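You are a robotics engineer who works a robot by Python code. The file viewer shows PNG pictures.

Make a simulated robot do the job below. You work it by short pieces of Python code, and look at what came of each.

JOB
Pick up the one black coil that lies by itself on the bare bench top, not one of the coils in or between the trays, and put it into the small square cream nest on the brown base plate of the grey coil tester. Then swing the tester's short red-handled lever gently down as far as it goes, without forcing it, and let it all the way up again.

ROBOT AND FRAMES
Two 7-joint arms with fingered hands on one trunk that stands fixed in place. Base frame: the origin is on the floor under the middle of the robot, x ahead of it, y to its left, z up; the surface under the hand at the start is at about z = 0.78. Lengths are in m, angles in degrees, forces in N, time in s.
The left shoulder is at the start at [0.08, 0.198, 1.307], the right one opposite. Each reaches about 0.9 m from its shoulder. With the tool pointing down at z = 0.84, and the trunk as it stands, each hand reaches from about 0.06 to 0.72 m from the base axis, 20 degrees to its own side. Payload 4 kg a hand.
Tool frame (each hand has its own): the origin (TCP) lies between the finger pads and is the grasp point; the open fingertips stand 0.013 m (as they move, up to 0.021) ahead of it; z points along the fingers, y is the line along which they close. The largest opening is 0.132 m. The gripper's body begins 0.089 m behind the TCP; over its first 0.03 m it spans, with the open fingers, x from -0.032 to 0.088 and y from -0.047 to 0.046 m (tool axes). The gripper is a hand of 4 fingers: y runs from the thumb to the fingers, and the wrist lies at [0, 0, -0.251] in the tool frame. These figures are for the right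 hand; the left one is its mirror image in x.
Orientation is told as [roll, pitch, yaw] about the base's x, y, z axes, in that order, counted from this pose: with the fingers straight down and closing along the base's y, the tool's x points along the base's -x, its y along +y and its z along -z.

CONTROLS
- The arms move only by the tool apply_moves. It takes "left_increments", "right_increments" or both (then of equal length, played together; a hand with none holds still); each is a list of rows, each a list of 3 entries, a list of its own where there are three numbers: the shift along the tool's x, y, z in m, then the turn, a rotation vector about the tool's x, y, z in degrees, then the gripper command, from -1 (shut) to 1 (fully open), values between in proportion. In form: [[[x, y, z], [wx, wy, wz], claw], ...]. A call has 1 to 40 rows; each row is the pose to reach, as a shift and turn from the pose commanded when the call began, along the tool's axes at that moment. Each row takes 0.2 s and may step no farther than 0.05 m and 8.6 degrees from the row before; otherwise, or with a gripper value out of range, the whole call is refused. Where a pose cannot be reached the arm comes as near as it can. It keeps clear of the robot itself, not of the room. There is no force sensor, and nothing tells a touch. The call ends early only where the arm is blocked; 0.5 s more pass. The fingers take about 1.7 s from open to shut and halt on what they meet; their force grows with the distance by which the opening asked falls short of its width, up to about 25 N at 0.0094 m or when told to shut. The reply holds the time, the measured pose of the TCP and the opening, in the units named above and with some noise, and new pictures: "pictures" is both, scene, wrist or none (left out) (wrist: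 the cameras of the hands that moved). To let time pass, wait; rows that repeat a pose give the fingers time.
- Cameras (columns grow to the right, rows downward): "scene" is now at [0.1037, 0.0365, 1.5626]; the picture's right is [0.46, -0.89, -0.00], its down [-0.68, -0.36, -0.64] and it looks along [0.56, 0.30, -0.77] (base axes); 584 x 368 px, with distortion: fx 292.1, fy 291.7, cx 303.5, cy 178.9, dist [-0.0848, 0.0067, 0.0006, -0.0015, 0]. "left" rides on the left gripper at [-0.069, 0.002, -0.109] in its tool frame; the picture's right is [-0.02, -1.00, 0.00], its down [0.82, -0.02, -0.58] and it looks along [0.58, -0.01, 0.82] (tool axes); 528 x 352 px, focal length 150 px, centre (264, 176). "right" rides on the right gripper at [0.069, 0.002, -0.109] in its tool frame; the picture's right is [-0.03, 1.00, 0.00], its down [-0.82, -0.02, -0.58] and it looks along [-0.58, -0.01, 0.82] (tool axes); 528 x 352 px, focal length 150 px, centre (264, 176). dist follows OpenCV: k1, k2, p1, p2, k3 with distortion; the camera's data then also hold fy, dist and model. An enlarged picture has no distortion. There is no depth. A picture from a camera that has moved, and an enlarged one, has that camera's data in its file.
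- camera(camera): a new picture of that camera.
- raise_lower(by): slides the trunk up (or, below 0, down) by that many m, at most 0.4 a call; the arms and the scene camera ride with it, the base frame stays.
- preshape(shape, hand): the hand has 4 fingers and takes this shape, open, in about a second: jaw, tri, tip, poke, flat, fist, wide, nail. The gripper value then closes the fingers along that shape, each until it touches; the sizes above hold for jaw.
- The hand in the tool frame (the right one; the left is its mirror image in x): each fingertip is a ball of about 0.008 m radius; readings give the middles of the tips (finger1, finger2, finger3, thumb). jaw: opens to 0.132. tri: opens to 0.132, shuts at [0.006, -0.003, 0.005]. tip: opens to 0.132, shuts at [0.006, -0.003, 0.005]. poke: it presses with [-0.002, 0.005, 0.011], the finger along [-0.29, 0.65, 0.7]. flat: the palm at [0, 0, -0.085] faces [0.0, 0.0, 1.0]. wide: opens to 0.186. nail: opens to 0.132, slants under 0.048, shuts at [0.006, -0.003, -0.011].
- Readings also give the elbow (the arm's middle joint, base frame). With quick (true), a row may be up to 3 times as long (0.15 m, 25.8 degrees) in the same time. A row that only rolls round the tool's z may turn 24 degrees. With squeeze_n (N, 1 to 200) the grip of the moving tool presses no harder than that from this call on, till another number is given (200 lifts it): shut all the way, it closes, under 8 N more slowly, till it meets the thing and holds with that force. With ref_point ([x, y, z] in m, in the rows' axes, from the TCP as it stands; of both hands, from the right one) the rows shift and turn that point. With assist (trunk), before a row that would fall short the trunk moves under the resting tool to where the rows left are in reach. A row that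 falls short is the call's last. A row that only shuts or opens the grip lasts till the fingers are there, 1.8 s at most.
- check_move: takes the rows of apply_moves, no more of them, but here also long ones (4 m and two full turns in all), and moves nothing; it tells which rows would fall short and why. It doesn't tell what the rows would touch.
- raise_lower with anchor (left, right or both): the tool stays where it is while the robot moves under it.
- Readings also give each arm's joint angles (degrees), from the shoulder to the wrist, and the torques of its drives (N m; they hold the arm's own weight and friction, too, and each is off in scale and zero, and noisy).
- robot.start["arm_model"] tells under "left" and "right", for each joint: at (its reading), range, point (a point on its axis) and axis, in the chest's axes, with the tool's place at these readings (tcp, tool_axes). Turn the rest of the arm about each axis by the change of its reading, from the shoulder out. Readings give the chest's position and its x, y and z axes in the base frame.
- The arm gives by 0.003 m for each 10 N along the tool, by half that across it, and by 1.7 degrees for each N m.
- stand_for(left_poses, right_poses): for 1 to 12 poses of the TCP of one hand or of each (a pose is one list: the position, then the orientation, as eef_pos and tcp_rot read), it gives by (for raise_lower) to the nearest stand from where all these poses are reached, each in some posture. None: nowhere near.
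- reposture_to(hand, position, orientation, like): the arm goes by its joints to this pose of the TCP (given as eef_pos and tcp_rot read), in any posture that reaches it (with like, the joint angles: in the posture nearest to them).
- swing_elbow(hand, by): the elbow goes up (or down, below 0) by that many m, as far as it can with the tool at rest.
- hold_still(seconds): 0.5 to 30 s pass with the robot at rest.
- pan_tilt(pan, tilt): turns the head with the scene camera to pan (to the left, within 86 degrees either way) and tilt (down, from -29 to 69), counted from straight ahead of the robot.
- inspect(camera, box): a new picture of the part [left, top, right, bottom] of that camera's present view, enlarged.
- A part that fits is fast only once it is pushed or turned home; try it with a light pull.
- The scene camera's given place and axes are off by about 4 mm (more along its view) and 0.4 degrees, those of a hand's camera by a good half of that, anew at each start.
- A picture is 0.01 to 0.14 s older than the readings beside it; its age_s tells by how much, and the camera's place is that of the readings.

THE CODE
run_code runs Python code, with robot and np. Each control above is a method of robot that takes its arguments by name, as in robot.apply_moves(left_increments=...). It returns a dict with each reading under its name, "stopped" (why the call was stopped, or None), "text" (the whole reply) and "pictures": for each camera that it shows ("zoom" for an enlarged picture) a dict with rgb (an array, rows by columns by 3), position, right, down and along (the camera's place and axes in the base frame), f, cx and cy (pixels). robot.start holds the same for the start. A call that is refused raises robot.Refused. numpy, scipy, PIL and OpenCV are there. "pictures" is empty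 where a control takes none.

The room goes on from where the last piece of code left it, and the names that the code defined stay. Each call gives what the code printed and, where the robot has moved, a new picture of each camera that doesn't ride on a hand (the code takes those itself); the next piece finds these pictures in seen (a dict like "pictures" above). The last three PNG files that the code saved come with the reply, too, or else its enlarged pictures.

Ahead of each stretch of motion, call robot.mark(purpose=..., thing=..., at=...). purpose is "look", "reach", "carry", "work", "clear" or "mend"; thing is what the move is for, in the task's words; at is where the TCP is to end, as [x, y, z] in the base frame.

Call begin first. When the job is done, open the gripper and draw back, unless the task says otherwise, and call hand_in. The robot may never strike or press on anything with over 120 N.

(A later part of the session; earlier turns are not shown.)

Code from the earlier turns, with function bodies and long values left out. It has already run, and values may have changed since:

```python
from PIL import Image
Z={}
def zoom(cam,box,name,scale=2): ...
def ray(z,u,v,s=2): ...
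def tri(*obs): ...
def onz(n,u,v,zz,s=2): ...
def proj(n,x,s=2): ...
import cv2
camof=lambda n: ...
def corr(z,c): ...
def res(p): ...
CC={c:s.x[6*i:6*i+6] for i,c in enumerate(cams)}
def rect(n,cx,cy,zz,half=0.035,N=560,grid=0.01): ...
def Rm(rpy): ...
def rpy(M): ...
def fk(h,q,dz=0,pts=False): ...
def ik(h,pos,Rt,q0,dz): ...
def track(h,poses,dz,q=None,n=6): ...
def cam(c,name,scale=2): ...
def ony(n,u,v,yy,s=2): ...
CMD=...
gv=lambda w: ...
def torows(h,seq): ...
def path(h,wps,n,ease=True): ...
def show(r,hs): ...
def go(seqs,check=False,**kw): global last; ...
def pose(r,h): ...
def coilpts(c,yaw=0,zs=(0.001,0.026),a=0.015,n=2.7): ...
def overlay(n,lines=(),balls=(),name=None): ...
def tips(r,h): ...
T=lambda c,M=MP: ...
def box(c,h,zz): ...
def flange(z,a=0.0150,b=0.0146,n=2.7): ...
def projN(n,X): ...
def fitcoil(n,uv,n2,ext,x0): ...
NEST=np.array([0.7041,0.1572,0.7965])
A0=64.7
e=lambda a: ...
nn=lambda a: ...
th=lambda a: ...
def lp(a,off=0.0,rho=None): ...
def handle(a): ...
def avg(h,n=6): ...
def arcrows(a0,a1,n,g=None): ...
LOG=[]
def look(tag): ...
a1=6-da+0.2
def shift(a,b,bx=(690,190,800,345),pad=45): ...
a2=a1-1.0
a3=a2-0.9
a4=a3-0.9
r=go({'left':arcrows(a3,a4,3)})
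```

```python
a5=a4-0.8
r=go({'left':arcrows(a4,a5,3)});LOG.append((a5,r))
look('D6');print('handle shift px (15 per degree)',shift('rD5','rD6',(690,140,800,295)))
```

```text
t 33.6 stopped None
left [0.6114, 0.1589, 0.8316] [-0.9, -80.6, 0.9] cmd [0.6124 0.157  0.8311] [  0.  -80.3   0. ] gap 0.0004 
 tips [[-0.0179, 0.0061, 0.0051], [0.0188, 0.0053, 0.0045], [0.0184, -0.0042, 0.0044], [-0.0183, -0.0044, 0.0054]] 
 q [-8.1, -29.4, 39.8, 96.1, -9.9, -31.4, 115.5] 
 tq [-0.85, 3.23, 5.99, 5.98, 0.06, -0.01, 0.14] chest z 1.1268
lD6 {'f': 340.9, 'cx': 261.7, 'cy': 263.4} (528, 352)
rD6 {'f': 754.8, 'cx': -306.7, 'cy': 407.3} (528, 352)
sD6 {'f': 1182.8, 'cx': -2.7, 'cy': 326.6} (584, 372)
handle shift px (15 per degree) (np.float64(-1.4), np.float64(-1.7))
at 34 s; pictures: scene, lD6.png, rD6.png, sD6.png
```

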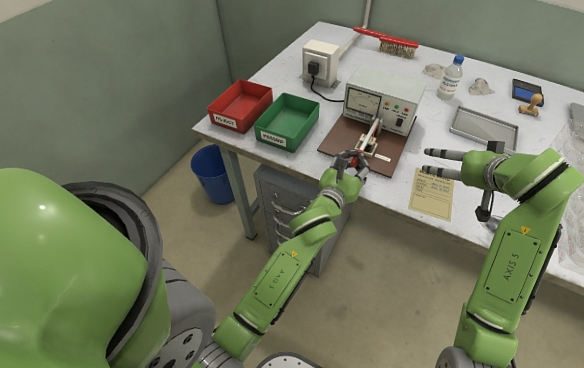

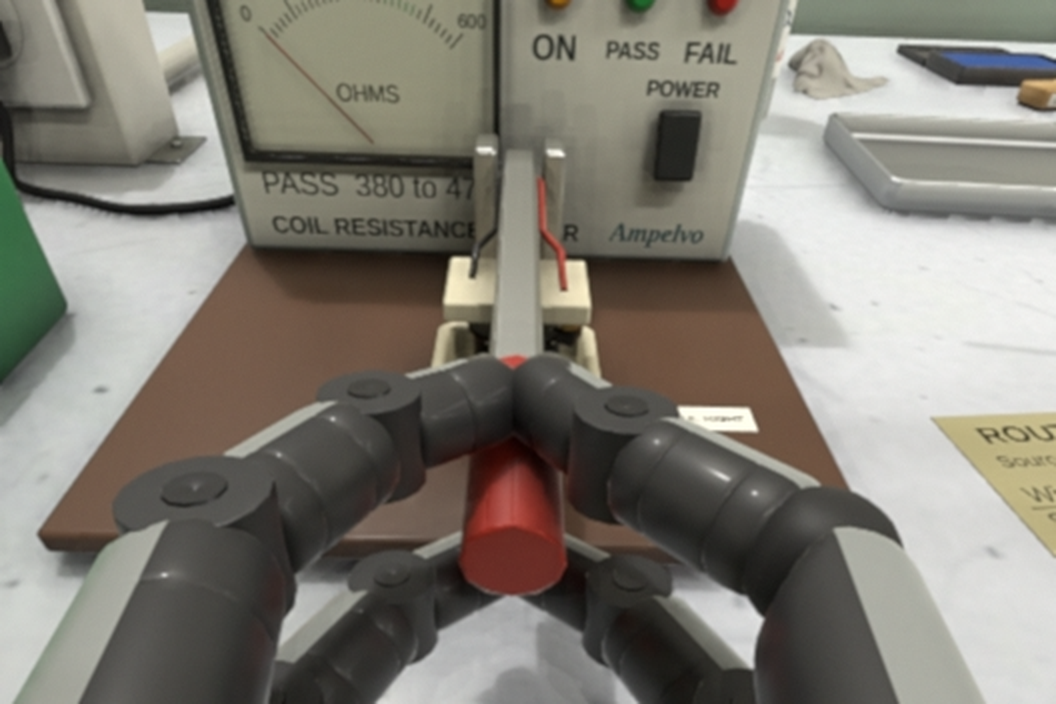

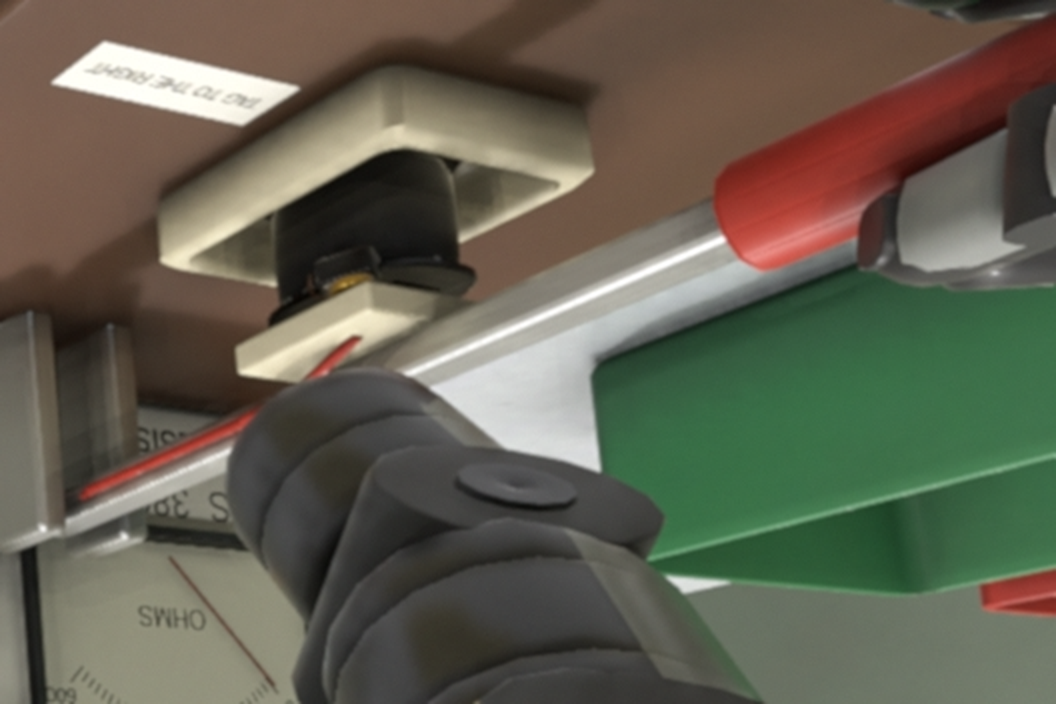

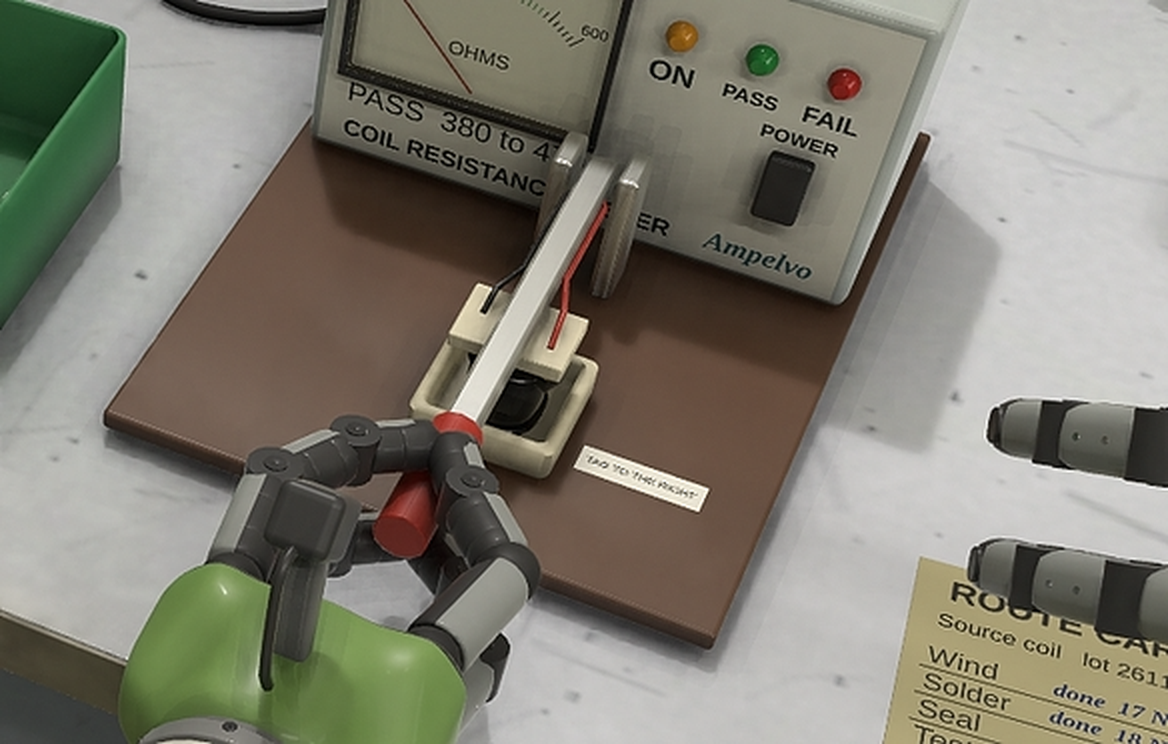

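```python
robot.mark(purpose='work',thing='red-handled lever',at=lp(A0)[0].round(3).tolist())
r=go({'left':arcrows(a5,A0+0.2,18)})
zoom('left',[200,115,330,215],'l4')
zoom('scene',[345,65,425,165],'s9');Z['s9']=corr(Z['s9'],CC['scene'])
```

```text
t 37.6 stopped None
left [0.711, 0.1566, 0.9938] [0.2, -32.9, 0.1] cmd [0.711  0.157  0.9963] [  0.  -32.9   0. ] gap 0.0004 
 tips [[-0.0176, 0.0069, 0.0065], [0.0188, 0.0053, 0.0045], [0.0184, -0.0042, 0.0044], [-0.0188, -0.0063, 0.0049]] 
 q [-4.9, 27.7, 69.0, 35.1, 39.4, -122.5, 136.0] 
 tq [-0.25, 15.8, 11.15, 7.38, 0.02, 0.39, 0.14] chest z 1.1266
l4 {'f': 528.4, 'cx': 260.5, 'cy': 214.7} (528, 352)
s9 {'f': 1048.8, 'cx': -8.0, 'cy': 422.3} (584, 372)
at 38 s; pictures: scene, l4.png, s9.png
```

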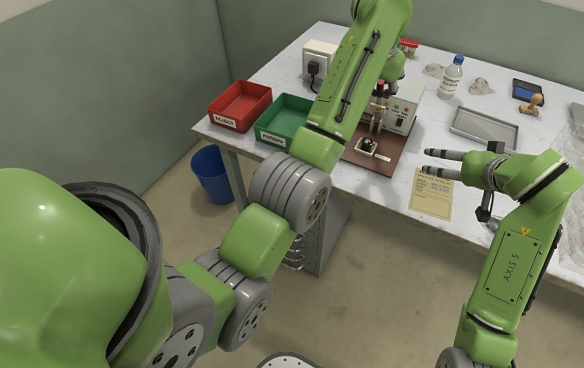

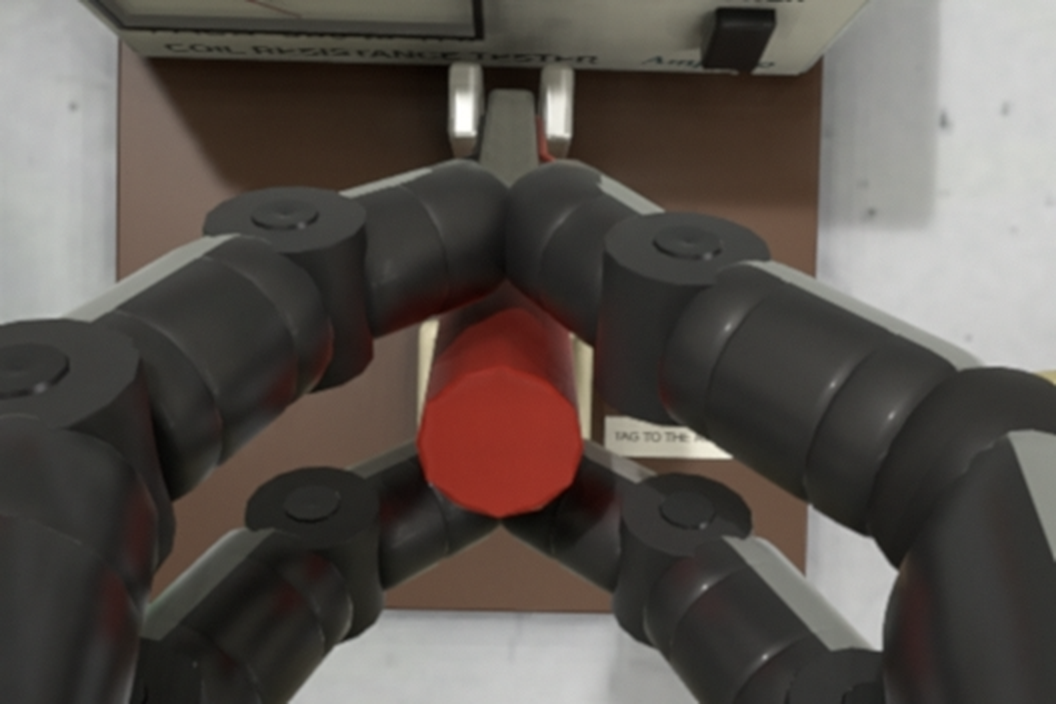

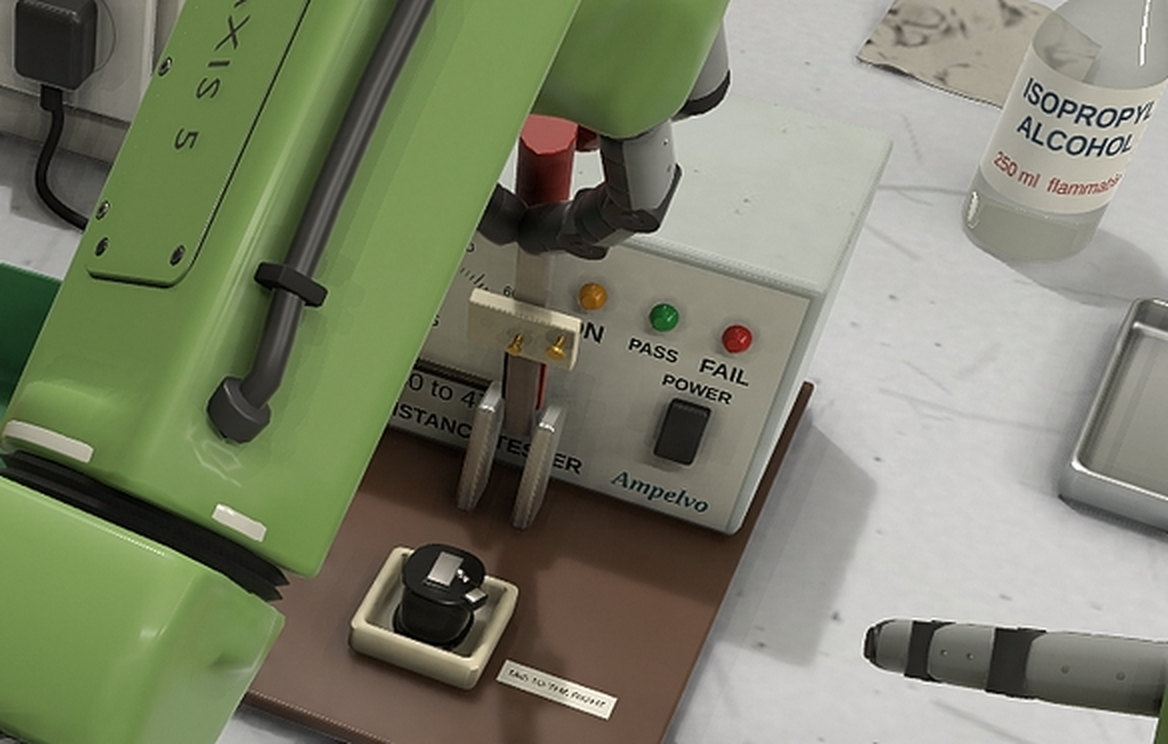

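```python
pc,Mc,_=CMD['left']
CMD['left'][2]=gv(0.045)
end=np.array([0.615,0.235,1.055]);Me=Rm([0,-33,0])
seq=[(pc,Mc,gv(0.045))]+path('left',[(pc+e(A0)*0.05,Mc,gv(0.07)),(end,Me,1.0)],8)
go({'left':seq},check=True)
```

```text
every row is in reach
left fingertips at the last pose, as now bent (base frame): [[0.633, 0.241, 1.059], [0.602, 0.241, 1.04], [0.602, 0.23, 1.04], [0.633, 0.229, 1.06]]
at 38 s; pictures: scene
```

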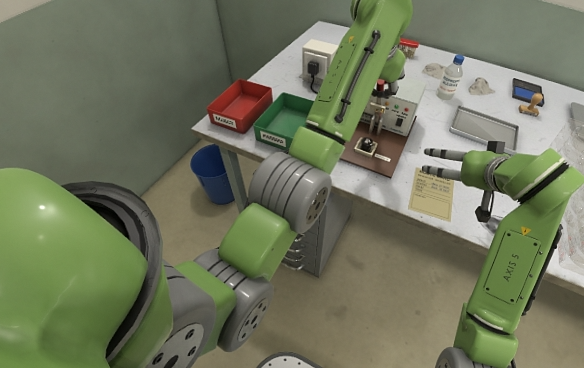

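```python
robot.mark(purpose='clear',thing='red-handled lever',at=end.tolist())
r=go({'left':seq})
zoom('scene',[345,75,415,170],'s10');Z['s10']=corr(Z['s10'],CC['scene'])
overlay('s10',handle(A0)+coilpts(NEST))
zoom('right',[325,95,430,165],'r12')
```

```text
t 40.7 stopped None
left [0.6127, 0.2356, 1.0537] [0.1, -33.2, 0.1] cmd [0.615 0.235 1.055] [  0. -33.   0.] gap 0.1122 
 tips [[-0.0175, 0.0672, 0.006], [0.0177, 0.0684, 0.0061], [0.0184, -0.0686, 0.0047], [-0.0183, -0.0683, 0.0064]] 
 q [5.2, 13.2, 92.3, 39.7, 61.8, -146.4, 145.7] 
 tq [-0.98, 12.64, 9.75, 6.48, -0.01, 0.29, 0.16] chest z 1.1197
s10 {'f': 1111.2, 'cx': -5.2, 'cy': 406.1} (584, 372)
r12 {'f': 754.8, 'cx': -306.7, 'cy': 407.3} (528, 352)
at 41 s; pictures: scene, s10.png, s10_o.png, r12.png
```

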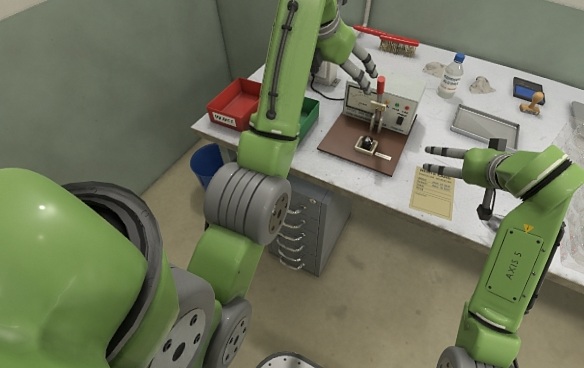

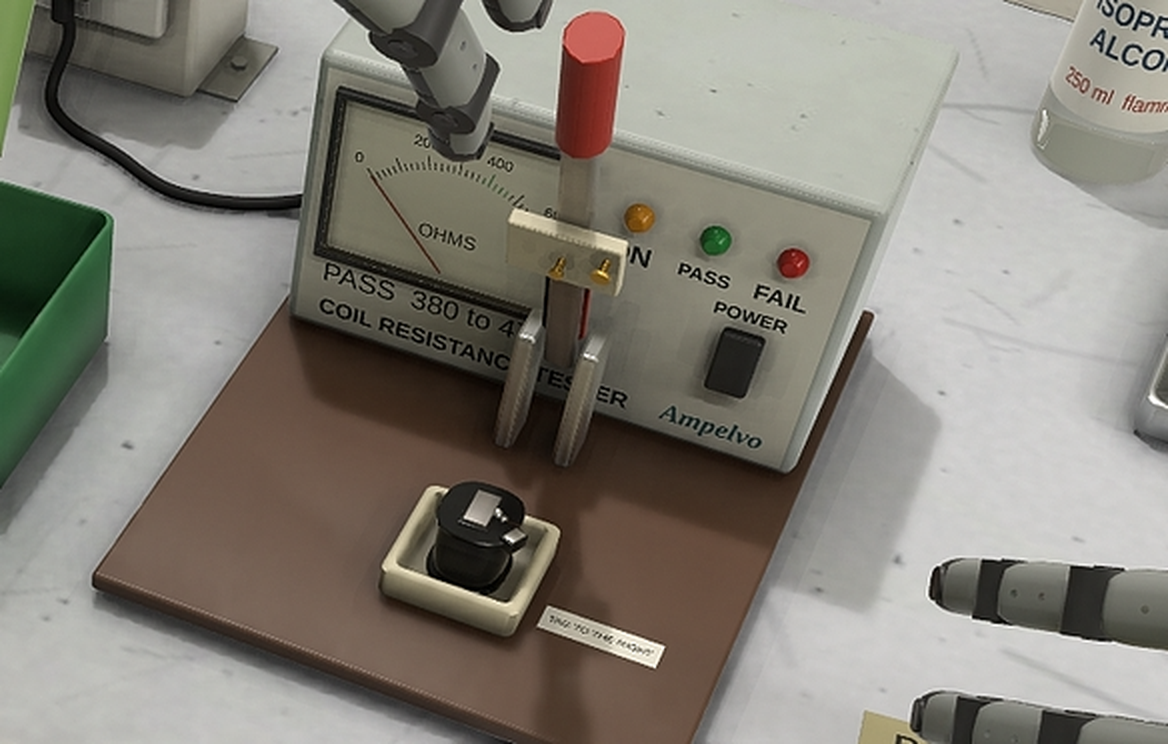

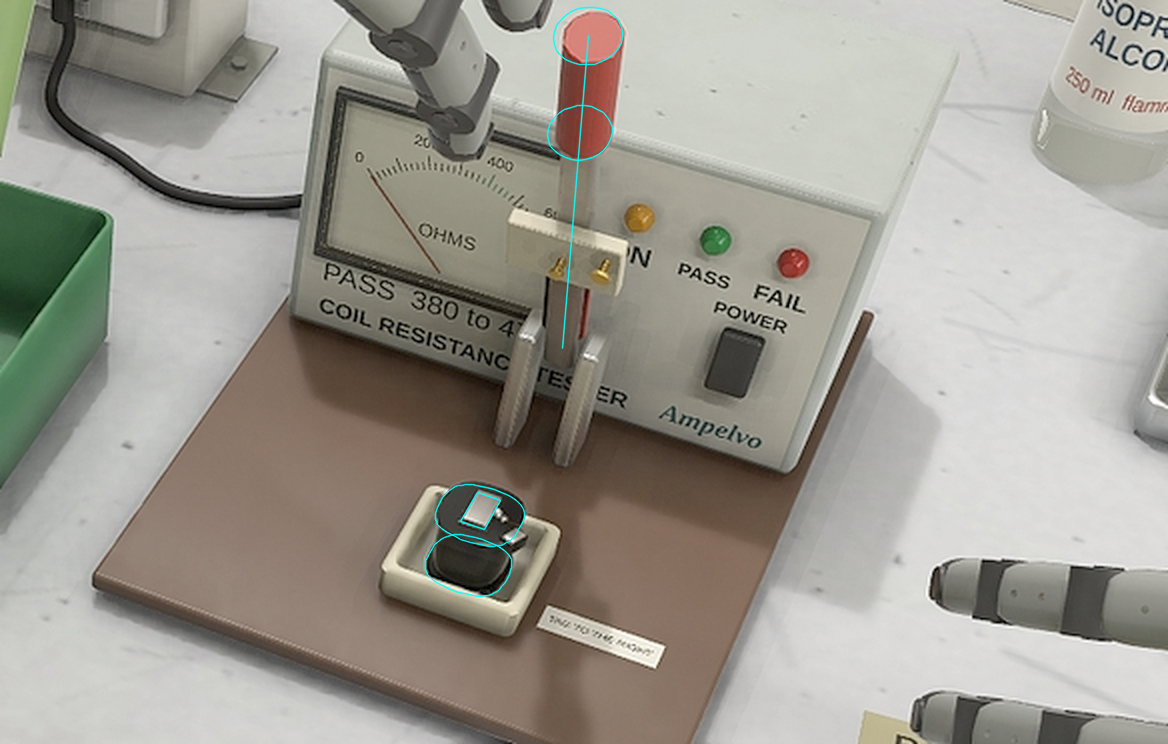

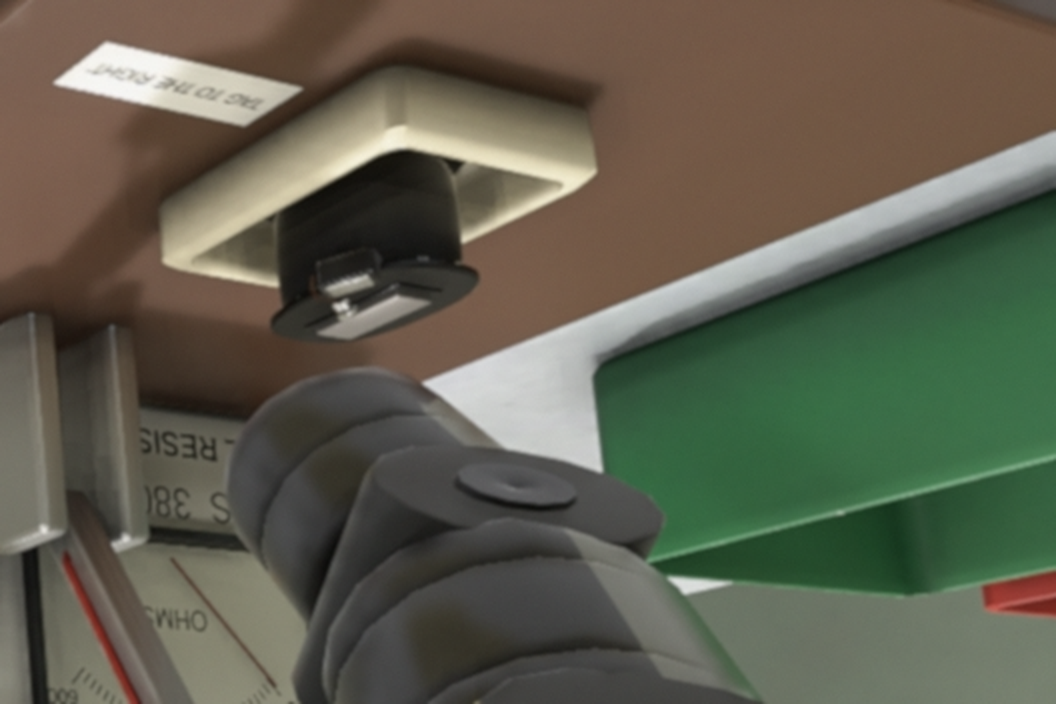

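Request:
hand_in()

```text
Handed in.
```

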